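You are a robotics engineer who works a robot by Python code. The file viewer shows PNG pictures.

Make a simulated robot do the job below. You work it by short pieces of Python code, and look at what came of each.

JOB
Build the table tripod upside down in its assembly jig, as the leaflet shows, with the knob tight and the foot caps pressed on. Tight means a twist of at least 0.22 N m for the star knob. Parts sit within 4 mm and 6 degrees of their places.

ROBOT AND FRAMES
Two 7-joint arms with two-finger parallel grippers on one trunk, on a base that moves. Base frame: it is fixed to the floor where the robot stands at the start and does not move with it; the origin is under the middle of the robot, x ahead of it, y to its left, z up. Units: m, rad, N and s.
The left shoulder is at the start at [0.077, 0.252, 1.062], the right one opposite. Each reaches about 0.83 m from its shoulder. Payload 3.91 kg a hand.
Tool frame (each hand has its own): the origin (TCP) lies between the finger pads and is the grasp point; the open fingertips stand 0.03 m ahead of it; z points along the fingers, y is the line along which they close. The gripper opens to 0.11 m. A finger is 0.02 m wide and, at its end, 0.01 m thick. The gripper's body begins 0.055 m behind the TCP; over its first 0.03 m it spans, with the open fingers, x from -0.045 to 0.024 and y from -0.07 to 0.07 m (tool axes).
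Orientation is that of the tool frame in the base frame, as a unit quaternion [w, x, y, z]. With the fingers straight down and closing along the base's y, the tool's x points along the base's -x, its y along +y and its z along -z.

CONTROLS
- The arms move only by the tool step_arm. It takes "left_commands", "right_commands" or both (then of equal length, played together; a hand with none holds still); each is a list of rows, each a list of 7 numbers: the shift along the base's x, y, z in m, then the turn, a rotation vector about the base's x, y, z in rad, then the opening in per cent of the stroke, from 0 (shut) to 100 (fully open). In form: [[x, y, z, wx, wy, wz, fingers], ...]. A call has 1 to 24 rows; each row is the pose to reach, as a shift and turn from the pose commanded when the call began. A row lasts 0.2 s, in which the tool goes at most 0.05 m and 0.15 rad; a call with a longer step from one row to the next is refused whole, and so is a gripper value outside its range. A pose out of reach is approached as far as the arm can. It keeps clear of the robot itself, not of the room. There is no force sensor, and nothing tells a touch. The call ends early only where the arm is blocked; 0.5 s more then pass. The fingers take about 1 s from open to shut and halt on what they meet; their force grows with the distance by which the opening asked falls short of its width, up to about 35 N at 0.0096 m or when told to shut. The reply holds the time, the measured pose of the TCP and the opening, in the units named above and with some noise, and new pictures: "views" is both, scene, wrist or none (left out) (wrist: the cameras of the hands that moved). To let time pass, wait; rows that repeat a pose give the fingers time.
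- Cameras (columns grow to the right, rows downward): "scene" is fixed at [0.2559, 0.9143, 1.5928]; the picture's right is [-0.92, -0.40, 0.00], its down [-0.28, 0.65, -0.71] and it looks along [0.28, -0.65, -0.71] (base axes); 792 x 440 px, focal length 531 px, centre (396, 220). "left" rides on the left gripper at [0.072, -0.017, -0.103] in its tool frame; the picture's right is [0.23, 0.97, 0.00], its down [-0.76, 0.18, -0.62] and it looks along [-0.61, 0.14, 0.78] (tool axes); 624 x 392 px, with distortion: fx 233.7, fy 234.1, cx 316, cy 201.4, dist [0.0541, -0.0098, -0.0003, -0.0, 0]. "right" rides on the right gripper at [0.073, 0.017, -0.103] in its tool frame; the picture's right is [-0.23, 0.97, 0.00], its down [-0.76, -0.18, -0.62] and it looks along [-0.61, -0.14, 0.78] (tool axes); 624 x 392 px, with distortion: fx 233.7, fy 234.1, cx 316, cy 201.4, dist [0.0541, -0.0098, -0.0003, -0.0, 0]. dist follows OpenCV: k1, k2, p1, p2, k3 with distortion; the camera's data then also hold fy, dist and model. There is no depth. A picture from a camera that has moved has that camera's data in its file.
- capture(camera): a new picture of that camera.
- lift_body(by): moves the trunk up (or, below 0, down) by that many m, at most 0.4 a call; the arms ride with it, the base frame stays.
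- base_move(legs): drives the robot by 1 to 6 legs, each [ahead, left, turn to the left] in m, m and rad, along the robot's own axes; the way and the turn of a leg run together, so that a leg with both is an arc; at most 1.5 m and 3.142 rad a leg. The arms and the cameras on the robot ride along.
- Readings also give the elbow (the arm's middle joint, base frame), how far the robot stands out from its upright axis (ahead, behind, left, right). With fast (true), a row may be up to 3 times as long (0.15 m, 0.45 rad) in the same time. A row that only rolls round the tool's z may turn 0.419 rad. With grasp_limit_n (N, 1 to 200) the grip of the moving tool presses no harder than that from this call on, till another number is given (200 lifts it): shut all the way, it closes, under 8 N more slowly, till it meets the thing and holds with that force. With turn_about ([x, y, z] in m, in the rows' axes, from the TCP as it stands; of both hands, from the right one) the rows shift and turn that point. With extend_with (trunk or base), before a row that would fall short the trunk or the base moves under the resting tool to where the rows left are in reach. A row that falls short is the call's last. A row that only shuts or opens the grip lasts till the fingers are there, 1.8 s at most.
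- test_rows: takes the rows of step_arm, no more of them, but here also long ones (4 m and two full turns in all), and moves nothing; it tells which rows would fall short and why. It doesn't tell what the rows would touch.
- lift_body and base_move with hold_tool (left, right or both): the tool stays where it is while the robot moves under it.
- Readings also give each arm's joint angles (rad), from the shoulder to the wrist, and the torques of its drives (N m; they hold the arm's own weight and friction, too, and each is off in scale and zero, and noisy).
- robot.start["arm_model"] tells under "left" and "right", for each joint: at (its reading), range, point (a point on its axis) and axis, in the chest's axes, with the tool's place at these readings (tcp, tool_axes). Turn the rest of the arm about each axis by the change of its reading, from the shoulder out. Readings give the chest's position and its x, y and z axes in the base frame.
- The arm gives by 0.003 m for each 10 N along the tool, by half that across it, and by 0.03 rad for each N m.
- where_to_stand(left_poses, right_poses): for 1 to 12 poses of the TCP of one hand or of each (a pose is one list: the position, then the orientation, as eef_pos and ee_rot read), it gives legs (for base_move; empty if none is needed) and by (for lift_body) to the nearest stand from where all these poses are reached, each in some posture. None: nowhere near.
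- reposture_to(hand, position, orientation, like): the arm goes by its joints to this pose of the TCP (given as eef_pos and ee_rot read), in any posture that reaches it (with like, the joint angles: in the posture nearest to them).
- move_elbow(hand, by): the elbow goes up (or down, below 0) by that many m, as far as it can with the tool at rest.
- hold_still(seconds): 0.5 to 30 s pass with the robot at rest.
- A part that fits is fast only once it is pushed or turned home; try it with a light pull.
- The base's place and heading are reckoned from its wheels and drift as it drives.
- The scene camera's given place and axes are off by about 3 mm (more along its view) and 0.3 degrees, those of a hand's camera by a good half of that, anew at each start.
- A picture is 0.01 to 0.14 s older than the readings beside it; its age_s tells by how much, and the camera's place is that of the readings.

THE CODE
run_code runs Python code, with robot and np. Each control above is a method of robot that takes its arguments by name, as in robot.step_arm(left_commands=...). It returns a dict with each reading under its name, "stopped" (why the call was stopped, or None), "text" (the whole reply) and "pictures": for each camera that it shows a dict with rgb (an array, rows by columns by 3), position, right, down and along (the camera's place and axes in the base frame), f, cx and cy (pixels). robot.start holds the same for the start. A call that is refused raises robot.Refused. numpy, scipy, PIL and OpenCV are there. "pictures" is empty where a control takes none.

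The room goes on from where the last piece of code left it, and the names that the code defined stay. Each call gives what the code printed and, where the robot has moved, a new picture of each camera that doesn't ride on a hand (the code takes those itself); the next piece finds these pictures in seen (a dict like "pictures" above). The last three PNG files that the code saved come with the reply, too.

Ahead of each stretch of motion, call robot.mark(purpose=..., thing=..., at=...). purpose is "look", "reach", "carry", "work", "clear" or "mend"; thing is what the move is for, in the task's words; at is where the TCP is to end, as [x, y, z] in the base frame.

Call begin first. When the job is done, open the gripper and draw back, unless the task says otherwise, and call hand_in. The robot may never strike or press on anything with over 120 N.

Request:
begin()

```text
The code runs in /workdir/runs/start0.
time_s: 0.0
left_eef_pos: [0.2621, 0.2545, 1.1779]
left_ee_rot: [0.0, -0.001, 1.0, 0.0]
left_gripper_width: 0.1099
left_joint angles: [0.525, 2.213, 0.96, 2.152, -0.522, 1.773, -2.091]
left_joint torques: [4.87, 6.73, 3.65, -4.07, 0.02, 0.1, -0.13]
left_elbow: [0.0999, 0.5056, 1.2791]
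right_eef_pos: [0.3642, -0.0073, 1.1485]
right_ee_rot: [0.0, 0.0, 1.0, 0.0]
right_gripper_width: 0.11
right_joint angles: [2.508, 0.164, -1.103, 1.695, -1.093, 2.011, -1.414]
right_joint torques: [15.16, -1.05, 7.74, -3.34, 0.0, -0.06, -0.29]
right_elbow: [0.3801, -0.2811, 1.1979]
trunk travel left (down, up): [-0.325, 0.189]
robot x, y, heading: [0.0024, -0.0018, -0.002]
stands out: [0.452, 0.311, 0.579, 0.345]
chest position: [0.0598, 0.0001, 1.0723]
chest axes: [[0.8457, 0.0, -0.5337], [0.0, 1.0, 0.0], [0.5337, 0.0, 0.8457]]
at 0 s; pictures: scene
```

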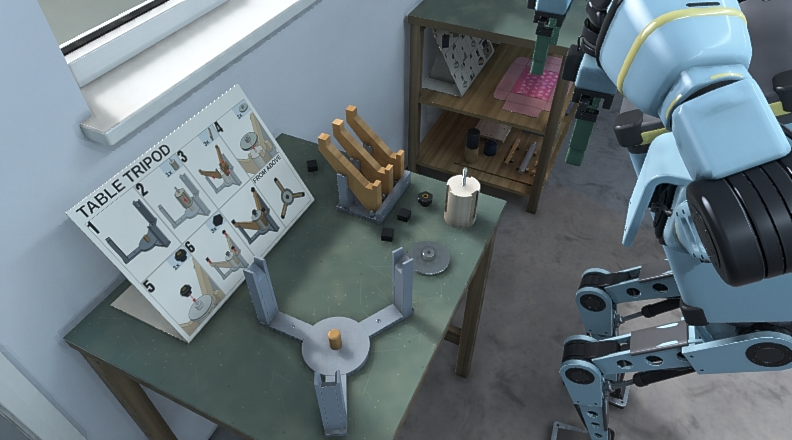

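```python
from PIL import Image
import cv2
print(robot.start.keys())
for k,v in robot.start.items():
    if k not in ('pictures',): print(k, v)
def save(img,name,scale=1,box=None):
    im=Image.fromarray(img)
    if box: im=im.crop(box)
    if scale!=1: im=im.resize((int(im.width*scale),int(im.height*scale)),Image.BICUBIC)
    im.save(name)
S=robot.capture(camera='scene')
L=robot.capture(camera='left')
R=robot.capture(camera='right')
print({k:v for k,v in S['pictures']['scene'].items() if k!='rgb'})
print({k:v for k,v in L['pictures']['left'].items() if k!='rgb'})
save(S['pictures']['scene']['rgb'],'s.png',4,(50,70,330,350))
save(L['pictures']['left']['rgb'],'l.png',2)
save(R['pictures']['right']['rgb'],'r.png',2)
```

```text
dict_keys(['stopped', 'text', 'time_s', 'left_eef_pos', 'left_ee_rot', 'left_gripper_width', 'left_joint angles', 'left_joint torques', 'left_elbow', 'right_eef_pos', 'right_ee_rot', 'right_gripper_width', 'right_joint angles', 'right_joint torques', 'right_elbow', 'trunk travel left (down, up)', 'robot x, y, heading', 'stands out', 'chest position', 'chest axes', 'pictures', 'arm_model'])
stopped None
text time_s: 0.0
left_eef_pos: [0.2621, 0.2545, 1.1779]
left_ee_rot: [0.0, -0.001, 1.0, 0.0]
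left_gripper_width: 0.1099
left_joint angles: [0.525, 2.213, 0.96, 2.152, -0.522, 1.773, -2.091]
left_joint torques: [4.87, 6.73, 3.65, -4.07, 0.02, 0.1, -0.13]
left_elbow: [0.0999, 0.5056, 1.2791]
right_eef_pos: [0.3642, -0.0073, 1.1485]
right_ee_rot: [0.0, 0.0, 1.0, 0.0]
right_gripper_width: 0.11
right_joint angles: [2.508, 0.164, -1.103, 1.695, -1.093, 2.011, -1.414]
right_joint torques: [15.16, -1.05, 7.74, -3.34, 0.0, -0.06, -0.29]
right_elbow: [0.3801, -0.2811, 1.1979]
trunk travel left (down, up): [-0.325, 0.189]
robot x, y, heading: [0.0024, -0.0018, -0.002]
stands out: [0.452, 0.311, 0.579, 0.345]
chest position: [0.0598, 0.0001, 1.0723]
chest axes: [[0.8457, 0.0, -0.5337], [0.0, 1.0, 0.0], [0.5337, 0.0, 0.8457]]
time_s 0.0
left_eef_pos [0.2621, 0.2545, 1.1779]
left_ee_rot [0.0, -0.001, 1.0, 0.0]
left_gripper_width 0.1099
left_joint angles [0.525, 2.213, 0.96, 2.152, -0.522, 1.773, -2.091]
left_joint torques [4.87, 6.73, 3.65, -4.07, 0.02, 0.1, -0.13]
left_elbow [0.0999, 0.5056, 1.2791]
right_eef_pos [0.3642, -0.0073, 1.1485]
right_ee_rot [0.0, 0.0, 1.0, 0.0]
right_gripper_width 0.11
right_joint angles [2.508, 0.164, -1.103, 1.695, -1.093, 2.011, -1.414]
right_joint torques [15.16, -1.05, 7.74, -3.34, 0.0, -0.06, -0.29]
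right_elbow [0.3801, -0.2811, 1.1979]
trunk travel left (down, up) [-0.325, 0.189]
robot x, y, heading [0.0024, -0.0018, -0.002]
stands out [0.452, 0.311, 0.579, 0.345]
chest position [0.0598, 0.0001, 1.0723]
chest axes [[0.8457, 0.0, -0.5337], [0.0, 1.0, 0.0], [0.5337, 0.0, 0.8457]]
arm_model {'left': {'at': [0.52604, 2.21308, 0.96011, 2.15217, -0.52255, 1.7736, -2.09143], 'range': [[-1.15192, 2.96706], [-0.40143, 2.56563], [-2.56563, 2.56563], [0.03491, 2.51327], [-2.86234, 2.86234], [-2.00713, 2.00713], [-3.00197, 3.00197]], 'point': [[0.02, 0.182, 0.0], [0.02, 0.252, 0.0], [-0.01, 0.3319, 0.0517], [-0.0751, 0.5038, 0.1981], [-0.05, 0.4322, 0.2674], [0.0136, 0.2547, 0.3573], [0.0429, 0.2546, 0.3108]], 'axis': [[0.0, -1.0, 0.0], [0.8648, 0.0, 0.5022], [0.3008, -0.8007, -0.518], [0.939, 0.3435, 0.0144], [-0.3043, 0.8499, -0.4303], [0.7339, 0.4971, 0.4629], [-0.5336, 0.0002, 0.8457]], 'slides': [False, False, False, False, False, False, False], 'tcp': [0.1149, 0.2546, 0.1966], 'tool_axes': [[-0.8457, 0.0005, -0.5336], [0.0005, 1.0, 0.0001], [0.5336, -0.0002, -0.8457]]}, 'right': {'at': [2.50874, 0.16371, -1.1034, 1.69419, -1.0931, 2.00992, -1.41354], 'range': [[-1.15192, 2.96706], [-0.40143, 2.56563], [-2.56563, 2.56563], [0.03491, 2.51327], [-2.86234, 2.86234], [-2.00713, 2.00713], [-3.00197, 3.00197]], 'point': [[0.02, -0.182, 0.0], [0.02, -0.252, 0.0], [0.0783, -0.2683, 0.0794], [0.2059, -0.2798, 0.2763], [0.1881, -0.1935, 0.3292], [0.1156, -0.0067, 0.3883], [0.145, -0.0068, 0.3418]], 'axis': [[0.0, -1.0, 0.0], [0.8064, 0.0, -0.5914], [0.5835, -0.163, 0.7956], [-0.7633, -0.4446, 0.4687], [-0.347, 0.8941, 0.283], [-0.8349, -0.157, -0.5276], [0.5343, -0.0007, -0.8453]], 'slides': [False, False, False, False, False, False, False], 'tcp': [0.2171, -0.0069, 0.2277], 'tool_axes':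 [[-0.8453, -0.0005, -0.5343], [-0.0001, 1.0, -0.0008], [0.5343, -0.0007, -0.8453]]}}
{'position': array([0.2559, 0.9143, 1.5928]), 'right': array([-0.9158, -0.4017,  0.    ]), 'down': array([-0.2841,  0.6477, -0.7069]), 'along': array([ 0.284 , -0.6474, -0.7073]), 'f': 531.4, 'cx': 396.0, 'cy': 220.0, 'age_s': 0.025}
{'position': array([0.191 , 0.2378, 1.2807]), 'right': array([-2.261e-01,  9.741e-01, -2.000e-04]), 'down': array([0.7621, 0.177 , 0.6228]), 'along': array([ 0.6067,  0.1407, -0.7824]), 'f': 233.7, 'cx': 316.0, 'cy': 201.4, 'fy': 234.1, 'dist': array([ 0.0541, -0.0098, -0.0003, -0.    ,  0.    ]), 'model': 'radial', 'age_s': 0.034}
at 0 s; pictures: s.png, l.png, r.png
```

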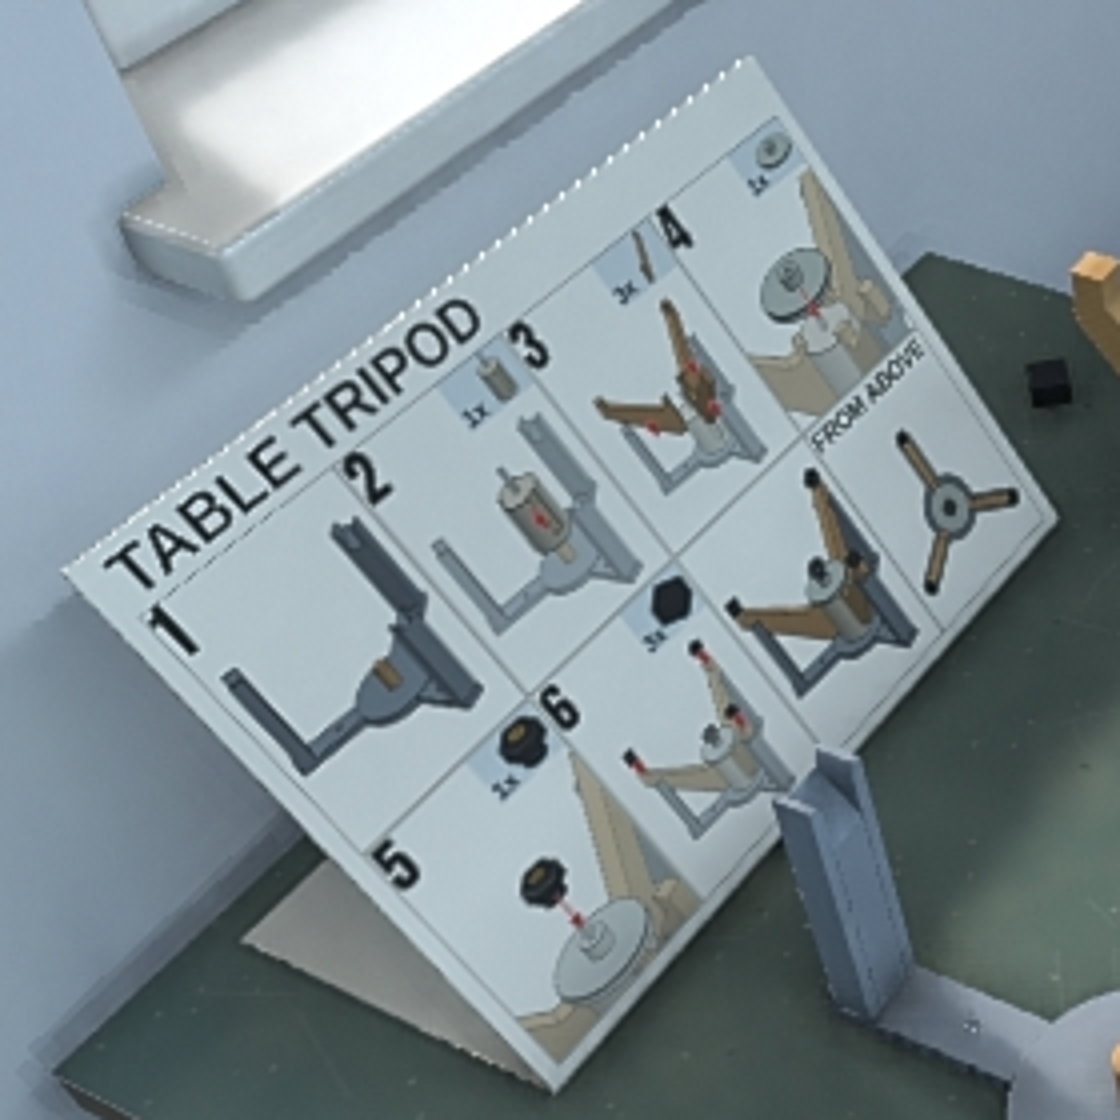

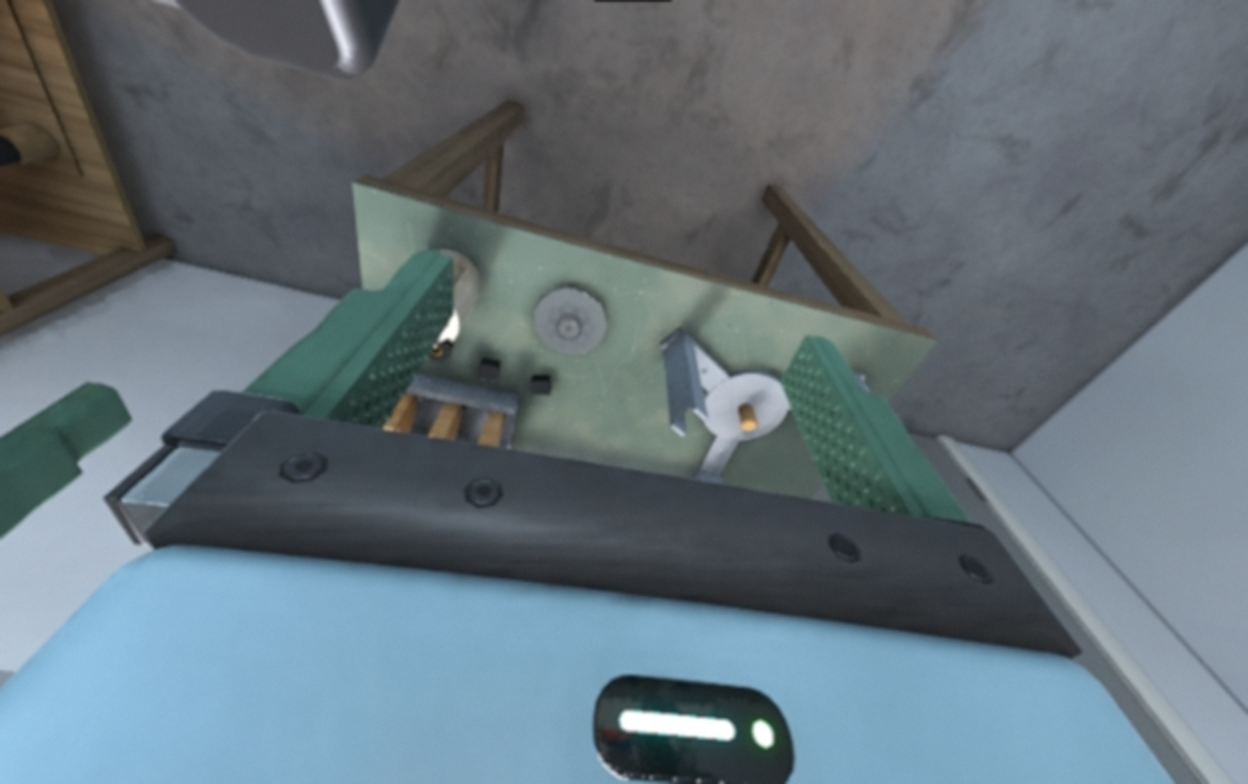

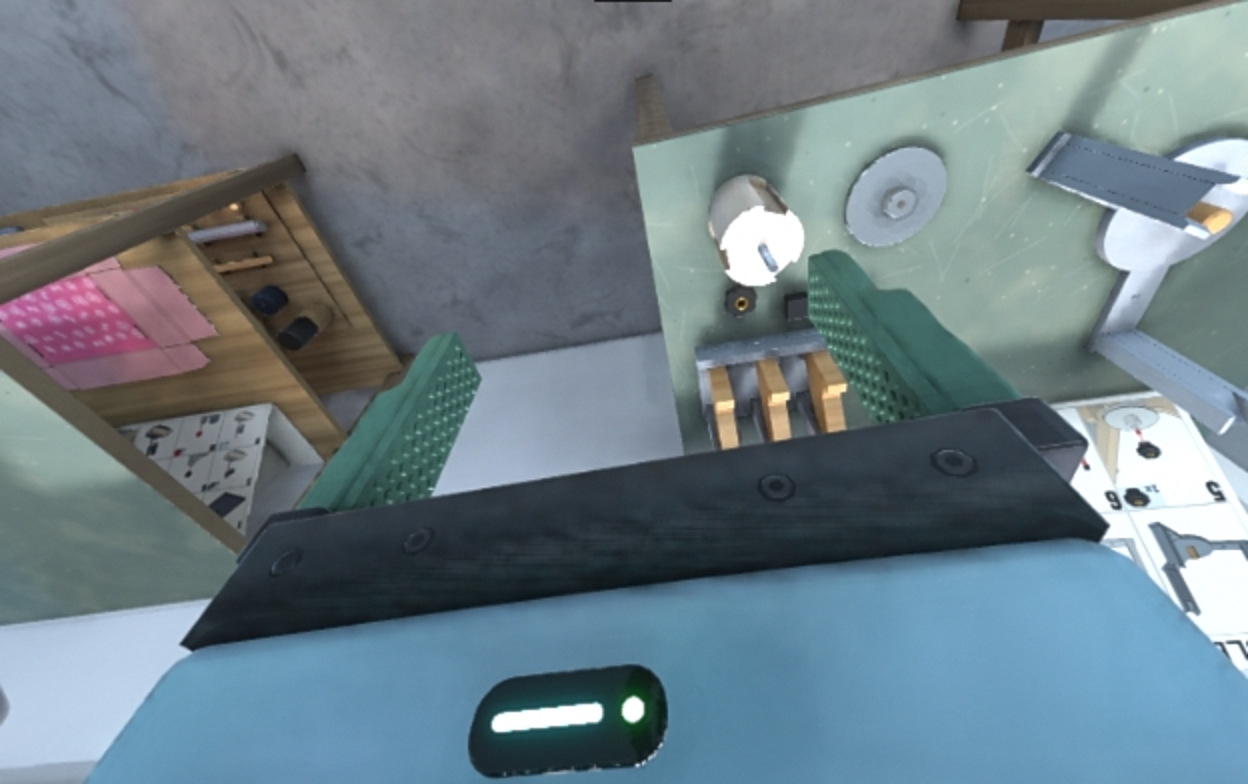

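```python
def grab(cam,n=6):
    ims=[];p=None
    for i in range(n):
        r=robot.capture(camera=cam); p=r['pictures'][cam]; ims.append(p['rgb'].astype(np.float32))
    p=dict(p); p['rgb']=np.clip(np.mean(ims,0)+.5,0,255).astype(np.uint8); p['read']=r
    return p
S0=grab('scene',10); L0=grab('left'); R0=grab('right')
def crop(p,name,box,scale,grid=True,gamma=1.0):
    from PIL import ImageDraw
    img=p['rgb'] if isinstance(p,dict) else p
    if gamma!=1: img=(255*(img/255.)**gamma).astype(np.uint8)
    im=Image.fromarray(img).crop(box); im=im.resize((int(im.width*scale),int(im.height*scale)),Image.BICUBIC)
    if grid:
        d=ImageDraw.Draw(im); st=10 if scale>=5 else 20
        for x in range((box[0]//st+1)*st,box[2],st):
            X=(x+.5-box[0])*scale; d.line([(X,0),(X,8)],fill=(255,255,0)); d.text((X-8,9),str(x),fill=(255,255,0))
        for y in range((box[1]//st+1)*st,box[3],st):
            Y=(y+.5-box[1])*scale; d.line([(0,Y),(8,Y)],fill=(255,255,0)); d.text((10,Y-5),str(y),fill=(255,255,0))
    im.save(name); return im
crop(S0,'a.png',(295,90,505,290),6)
crop(S0,'b.png',(230,235,430,440),6)
# rectified leaflet
src=np.float32([[66,213],[237,84],[314,199],[188,343]])
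dst=np.float32([[0,0],[1500,0],[1500,1000],[0,1000]])
H=cv2.getPerspectiveTransform(src,dst)
Image.fromarray(cv2.warpPerspective(S0['rgb'],H,(1500,1000),flags=cv2.INTER_CUBIC)).save('c.png')
```

```text
at 0 s; pictures: a.png, b.png, c.png
```

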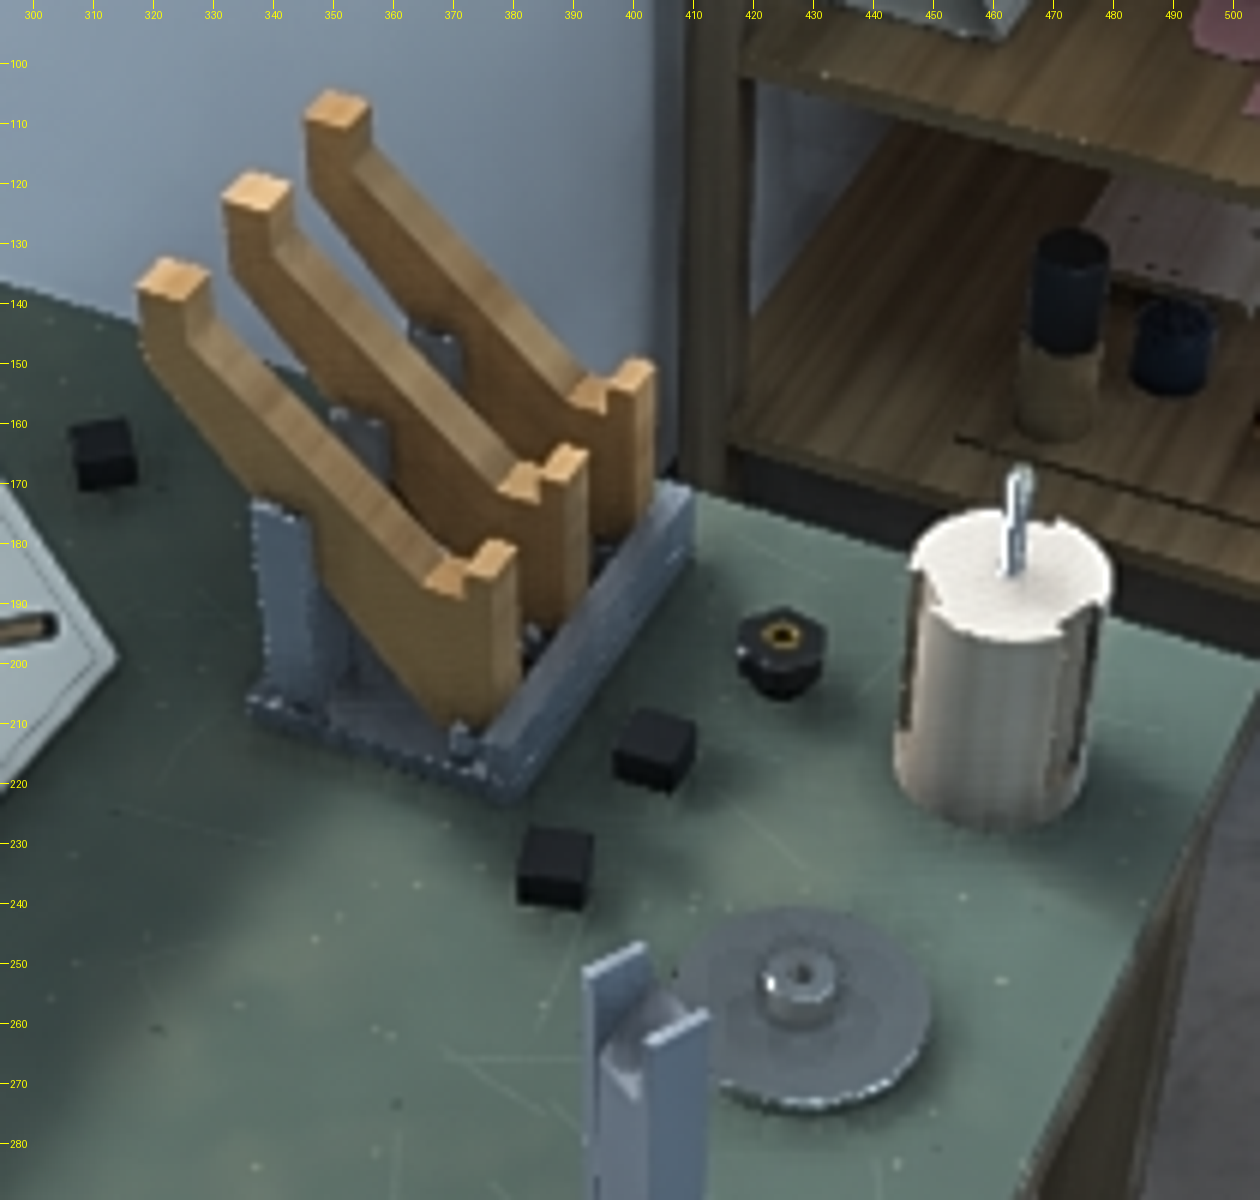

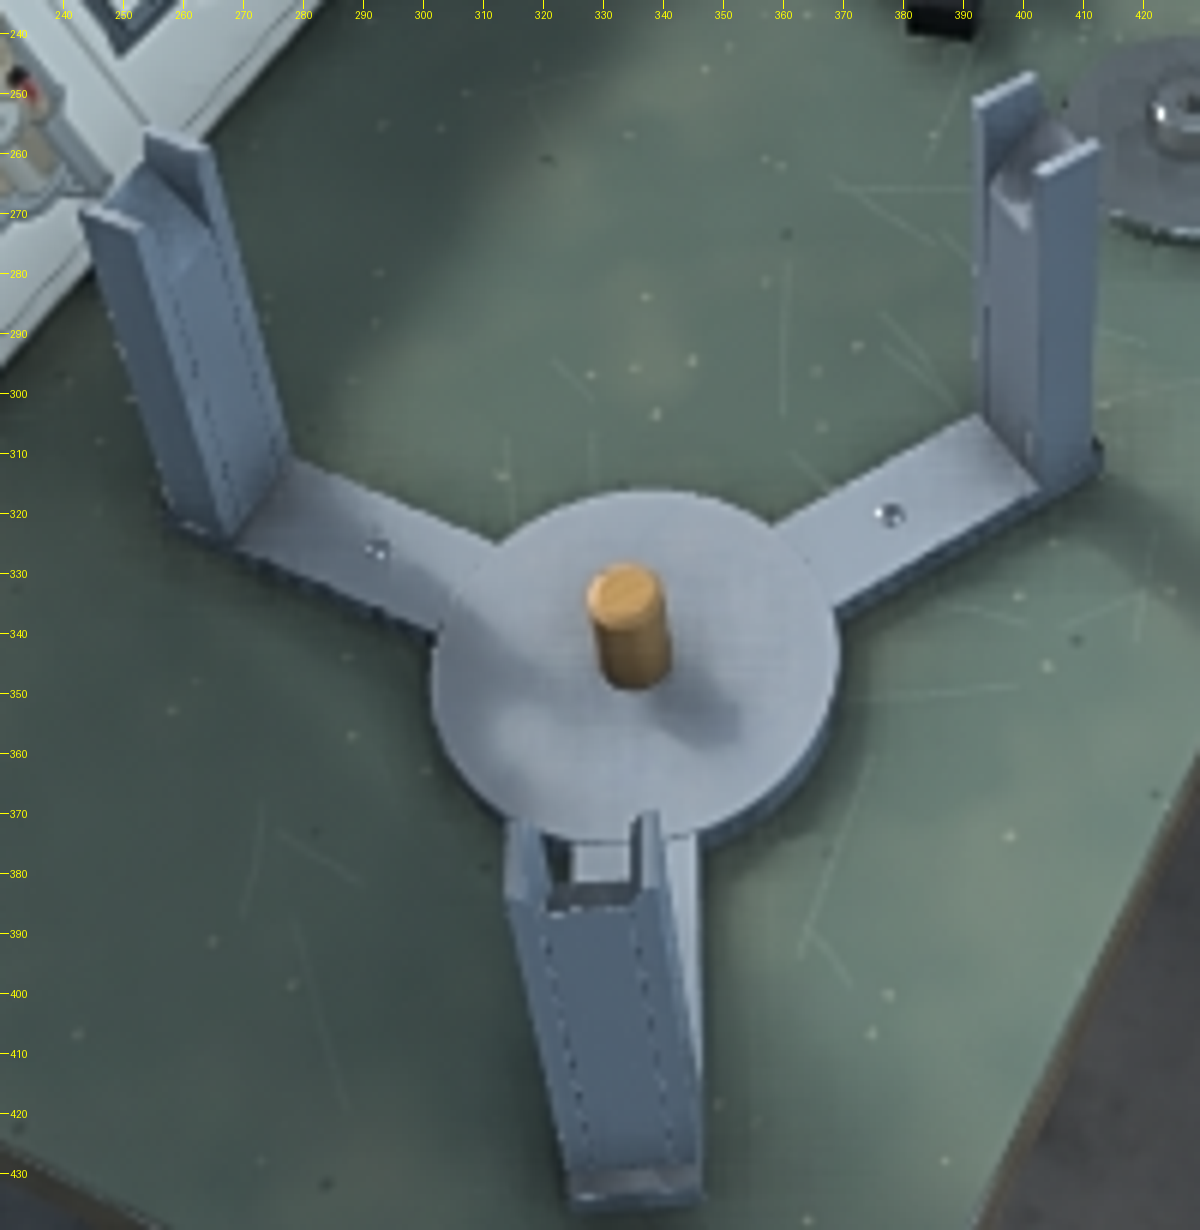

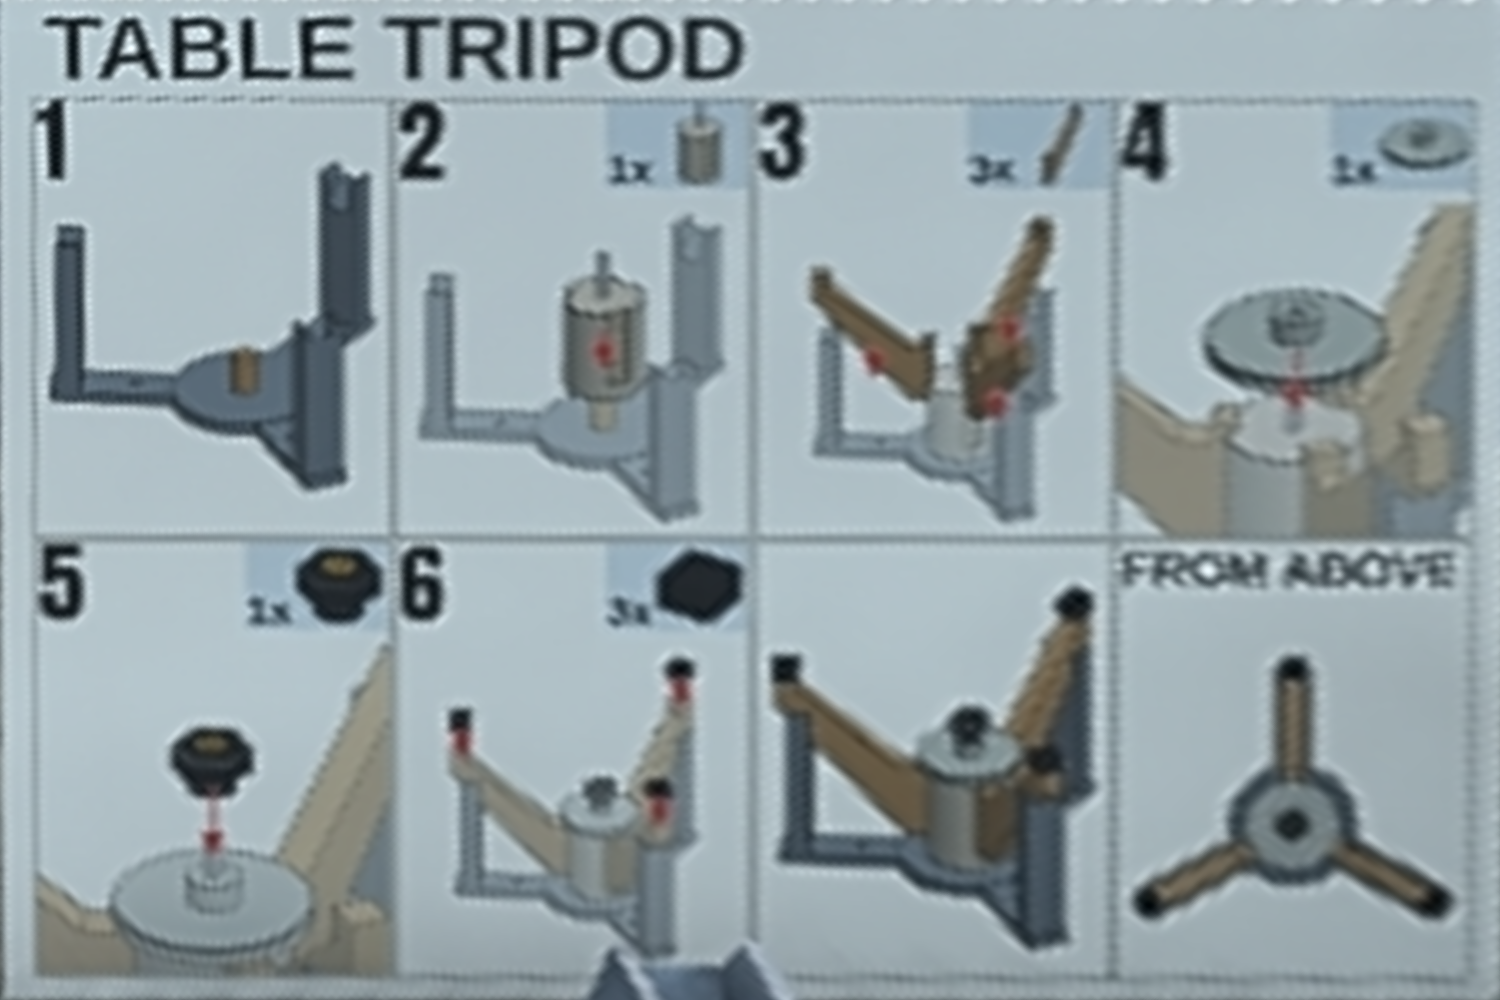

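```python
def ray(p,u,v):
    f=p['f']; fy=p.get('fy',f)
    if 'dist' in p:
        K=np.array([[f,0,p['cx']],[0,fy,p['cy']],[0,0,1]])
        x,y=cv2.undistortPointsIter(np.array([[[u,v]]],float),K,np.array(p['dist'],float),None,None,(3,50,1e-9))[0,0]
    else: x=(u-p['cx'])/f; y=(v-p['cy'])/fy
    d=np.array(p['along'])+x*np.array(p['right'])+y*np.array(p['down'])
    return np.array(p['position']),d/np.linalg.norm(d)
def proj(p,P):
    P=np.array(P,float); d=P-np.array(p['position'])
    z=d@np.array(p['along']); x=d@np.array(p['right'])/z; y=d@np.array(p['down'])/z
    if 'dist' in p:
        k1,k2,p1,p2,k3=p['dist']; r2=x*x+y*y; s=1+k1*r2+k2*r2*r2+k3*r2**3
        x,y=x*s+2*p1*x*y+p2*(r2+2*x*x), y*s+p1*(r2+2*y*y)+2*p2*x*y
    return np.stack([p['cx']+p['f']*x,p['cy']+p.get('fy',p['f'])*y],-1)
def onz(p,u,v,z):
    o,d=ray(p,u,v); return o+d*(z-o[2])/d[2]
def tri(*obs):
    A=np.zeros((3,3));b=np.zeros(3)
    for p,u,v in obs:
        o,d=ray(p,u,v); M=np.eye(3)-np.outer(d,d); A+=M;b+=M@o
    X=np.linalg.solve(A,b)
    return X,[np.round(proj(p,X)-[u,v],1) for p,u,v in obs]
np.set_printoptions(precision=4,suppress=True,linewidth=150)
crop(R0,'a.png',(310,50,490,240),7)
crop(R0,'b.png',(500,50,624,230),7)
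crop(L0,'c.png',(170,85,470,260),5)
```

```text
at 0 s; pictures: a.png, b.png, c.png
```

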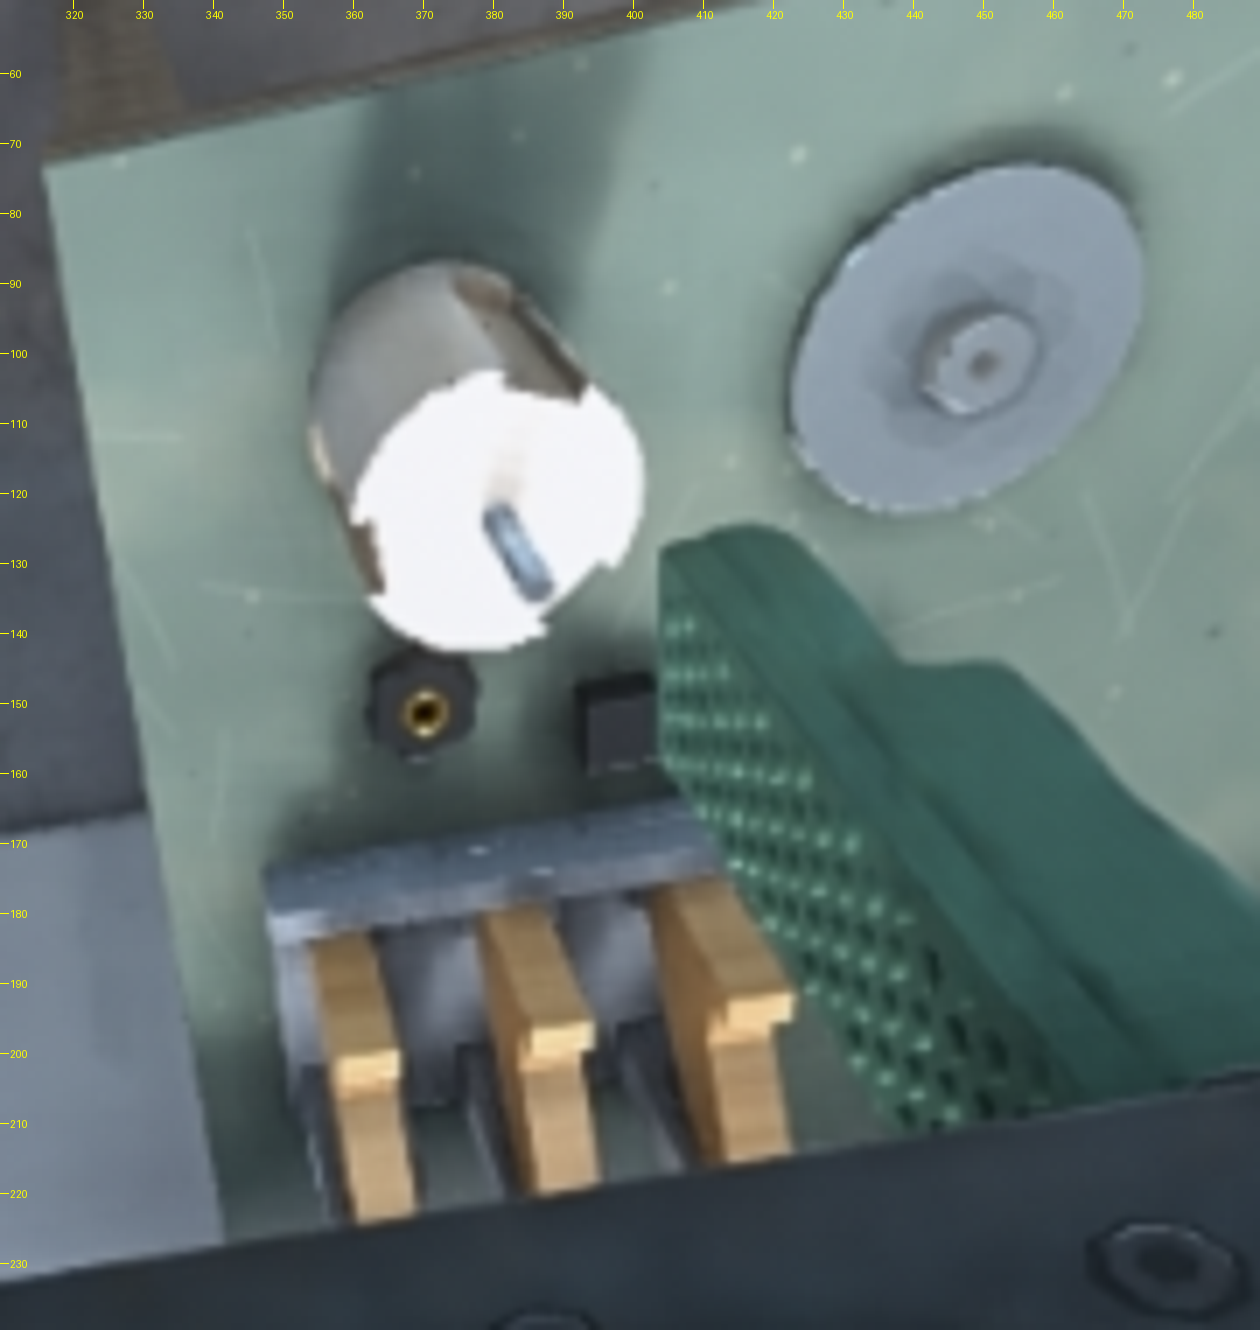

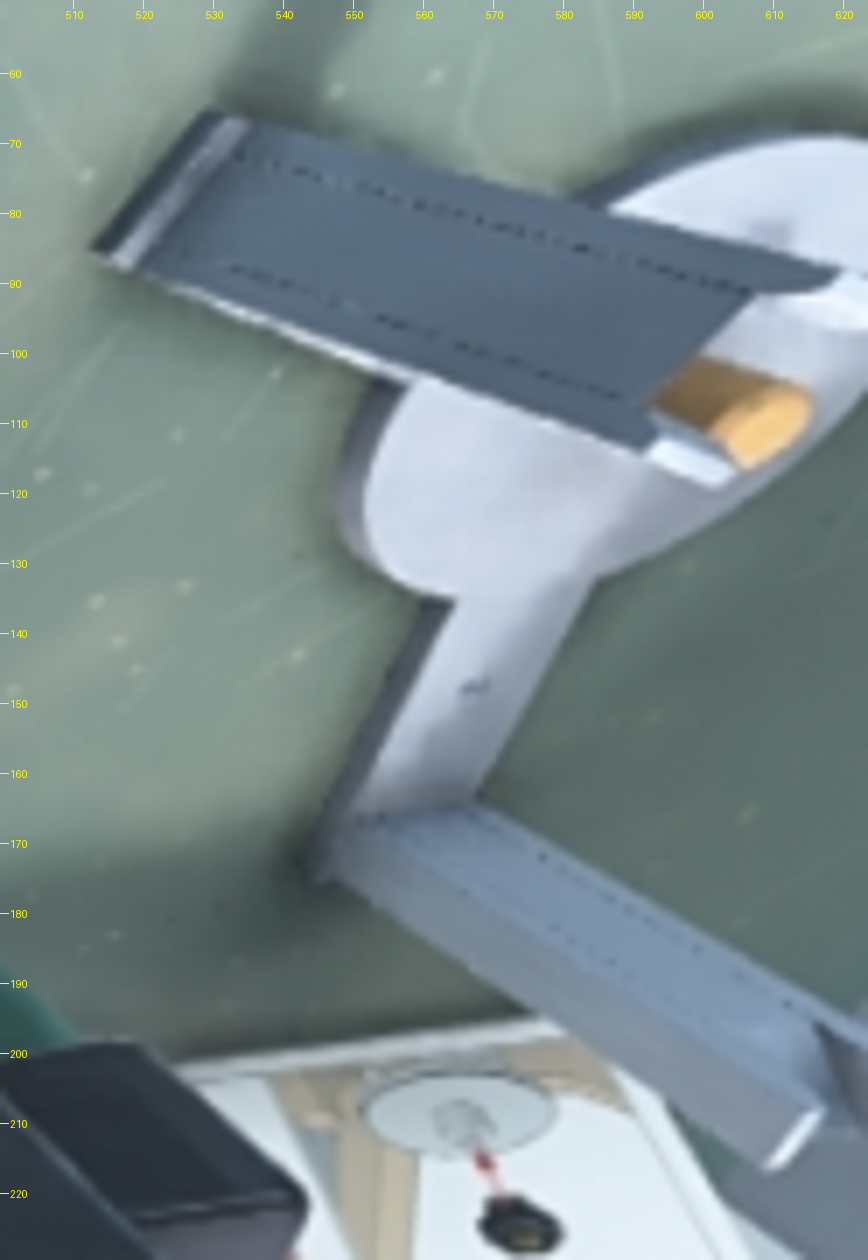

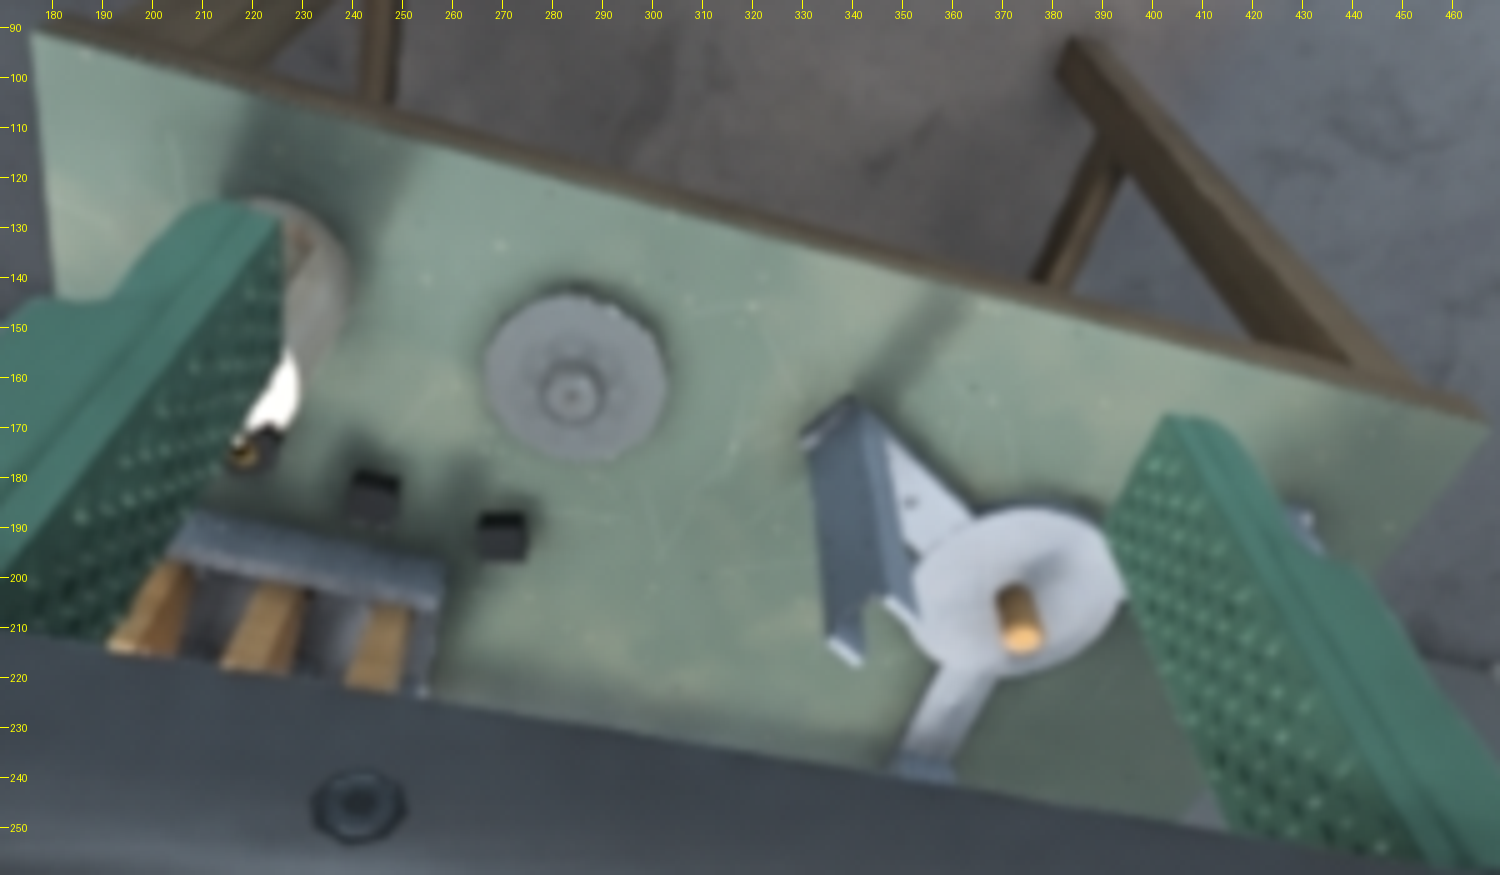

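```python
def cc(box,scale): return lambda X,Y:(box[0]+X/scale-.5,box[1]+Y/scale-.5)
S0['cx']=395.5;S0['cy']=219.5
sa=cc((295,90),6); sb=cc((230,235),6); ra=cc((310,50),7); rb=cc((500,50),7); la=cc((170,85),5)
pts={
'platehole':[(S0,*sa(803,973)),(R0,*ra(983,364)),(L0,*la(572,396))],
'knob':[(S0,*sa(782,635)),(R0,*ra(425,712)),(L0,*la(243,453))],
'studtip':[(S0,*sa(1021,470)),(R0,*ra(537,587))],
'studbase':[(S0,*sa(1012,570)),(R0,*ra(497,515))],
'peg':[(S0,*sb(625,595)),(R0,*rb(765,425)),(L0,*la(1022,638))],
'screwA':[(S0,*sb(890,514)),(L0,*la(911,502))],
'screwB':[(S0,*sb(377,548)),(R0,*rb(475,686))],
'cap1':[(S0,*sa(556,849)),(L0,*la(504,545))],
'cap2':[(S0,*sa(655,735)),(L0,*la(374,505))],
'corner':[(S0,506.5,199.5),(R0,*ra(44,168)),(L0,*la(30,32))],
'speck':[(S0,*sa(1001,981)),(R0,*ra(798,154)),(L0,*la(501,246))],
'leg1ten':[(S0,*sa(492,558)),(R0,*ra(760,1008))],
'leg2ten':[(S0,*sa(565,462)),(R0,*ra(558,1040))],
'leg3ten':[(S0,*sa(632,375)),(R0,*ra(367,1068))],
}
for k,o in pts.items(): print(k,*tri(*o))
```

```text
platehole [0.4837 0.2269 0.7791] [array([ 0.2, -0.2]), array([-0.5,  0.4]), array([0.5, 0. ])]
knob [0.5518 0.0726 0.7803] [array([ 0.3, -0.1]), array([-0.2,  0.6]), array([ 0.5, -0.2])]
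studtip [0.4638 0.0845 0.8971] [array([0.6, 0.5]), array([0. , 1.1])]
studbase [0.4633 0.0848 0.8529] [array([0.4, 0.3]), array([0. , 0.6])]
peg [0.5603 0.4877 0.802 ] [array([-0.1, -1.1]), array([-1.8,  0.9]), array([ 1.3, -0.5])]
screwA [0.5133 0.4107 0.7652] [array([-0.4, -0.5]), array([ 0.2, -0.4])]
screwB [0.6502 0.486  0.7661] [array([0., 0.]), array([0., 0.])]
cap1 [0.5873 0.2026 0.7722] [array([0.1, 0.2]), array([-0.1,  0.2])]
cap2 [0.5784 0.1331 0.7701] [array([0.1, 0.3]), array([-0.1,  0.2])]
corner [ 0.3812 -0.0106  0.7597] [array([0.5, 0.1]), array([-0.2,  0.5]), array([0.4, 0.4])]
speck [0.4257 0.1836 0.7568] [array([ 0.1, -0.3]), array([-0.4,  0.5]), array([ 0.6, -0.2])]
leg1ten [0.6332 0.1529 0.8532] [array([0.2, 0.3]), array([-0. ,  0.4])]
leg2ten [0.6317 0.0938 0.8531] [array([0.2, 0.2]), array([-0. ,  0.3])]
leg3ten [0.6303 0.0357 0.8521] [array([0.1, 0.2]), array([-0. ,  0.3])]
at 0 s; pictures: none, as the robot has not moved
```

```python
def onplane(p,u,v,P0,n):
    o,d=ray(p,u,v); n=np.array(n,float); return o+d*((np.array(P0)-o)@n)/(d@n)
crop(S0,'a.png',(310,125,400,228),13)
crop(S0,'b.png',(412,160,487,232),16)
crop(R0,'c.png',(348,82,408,162),16,gamma=1.5)
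```

```text
at 0 s; pictures: a.png, b.png, c.png
```

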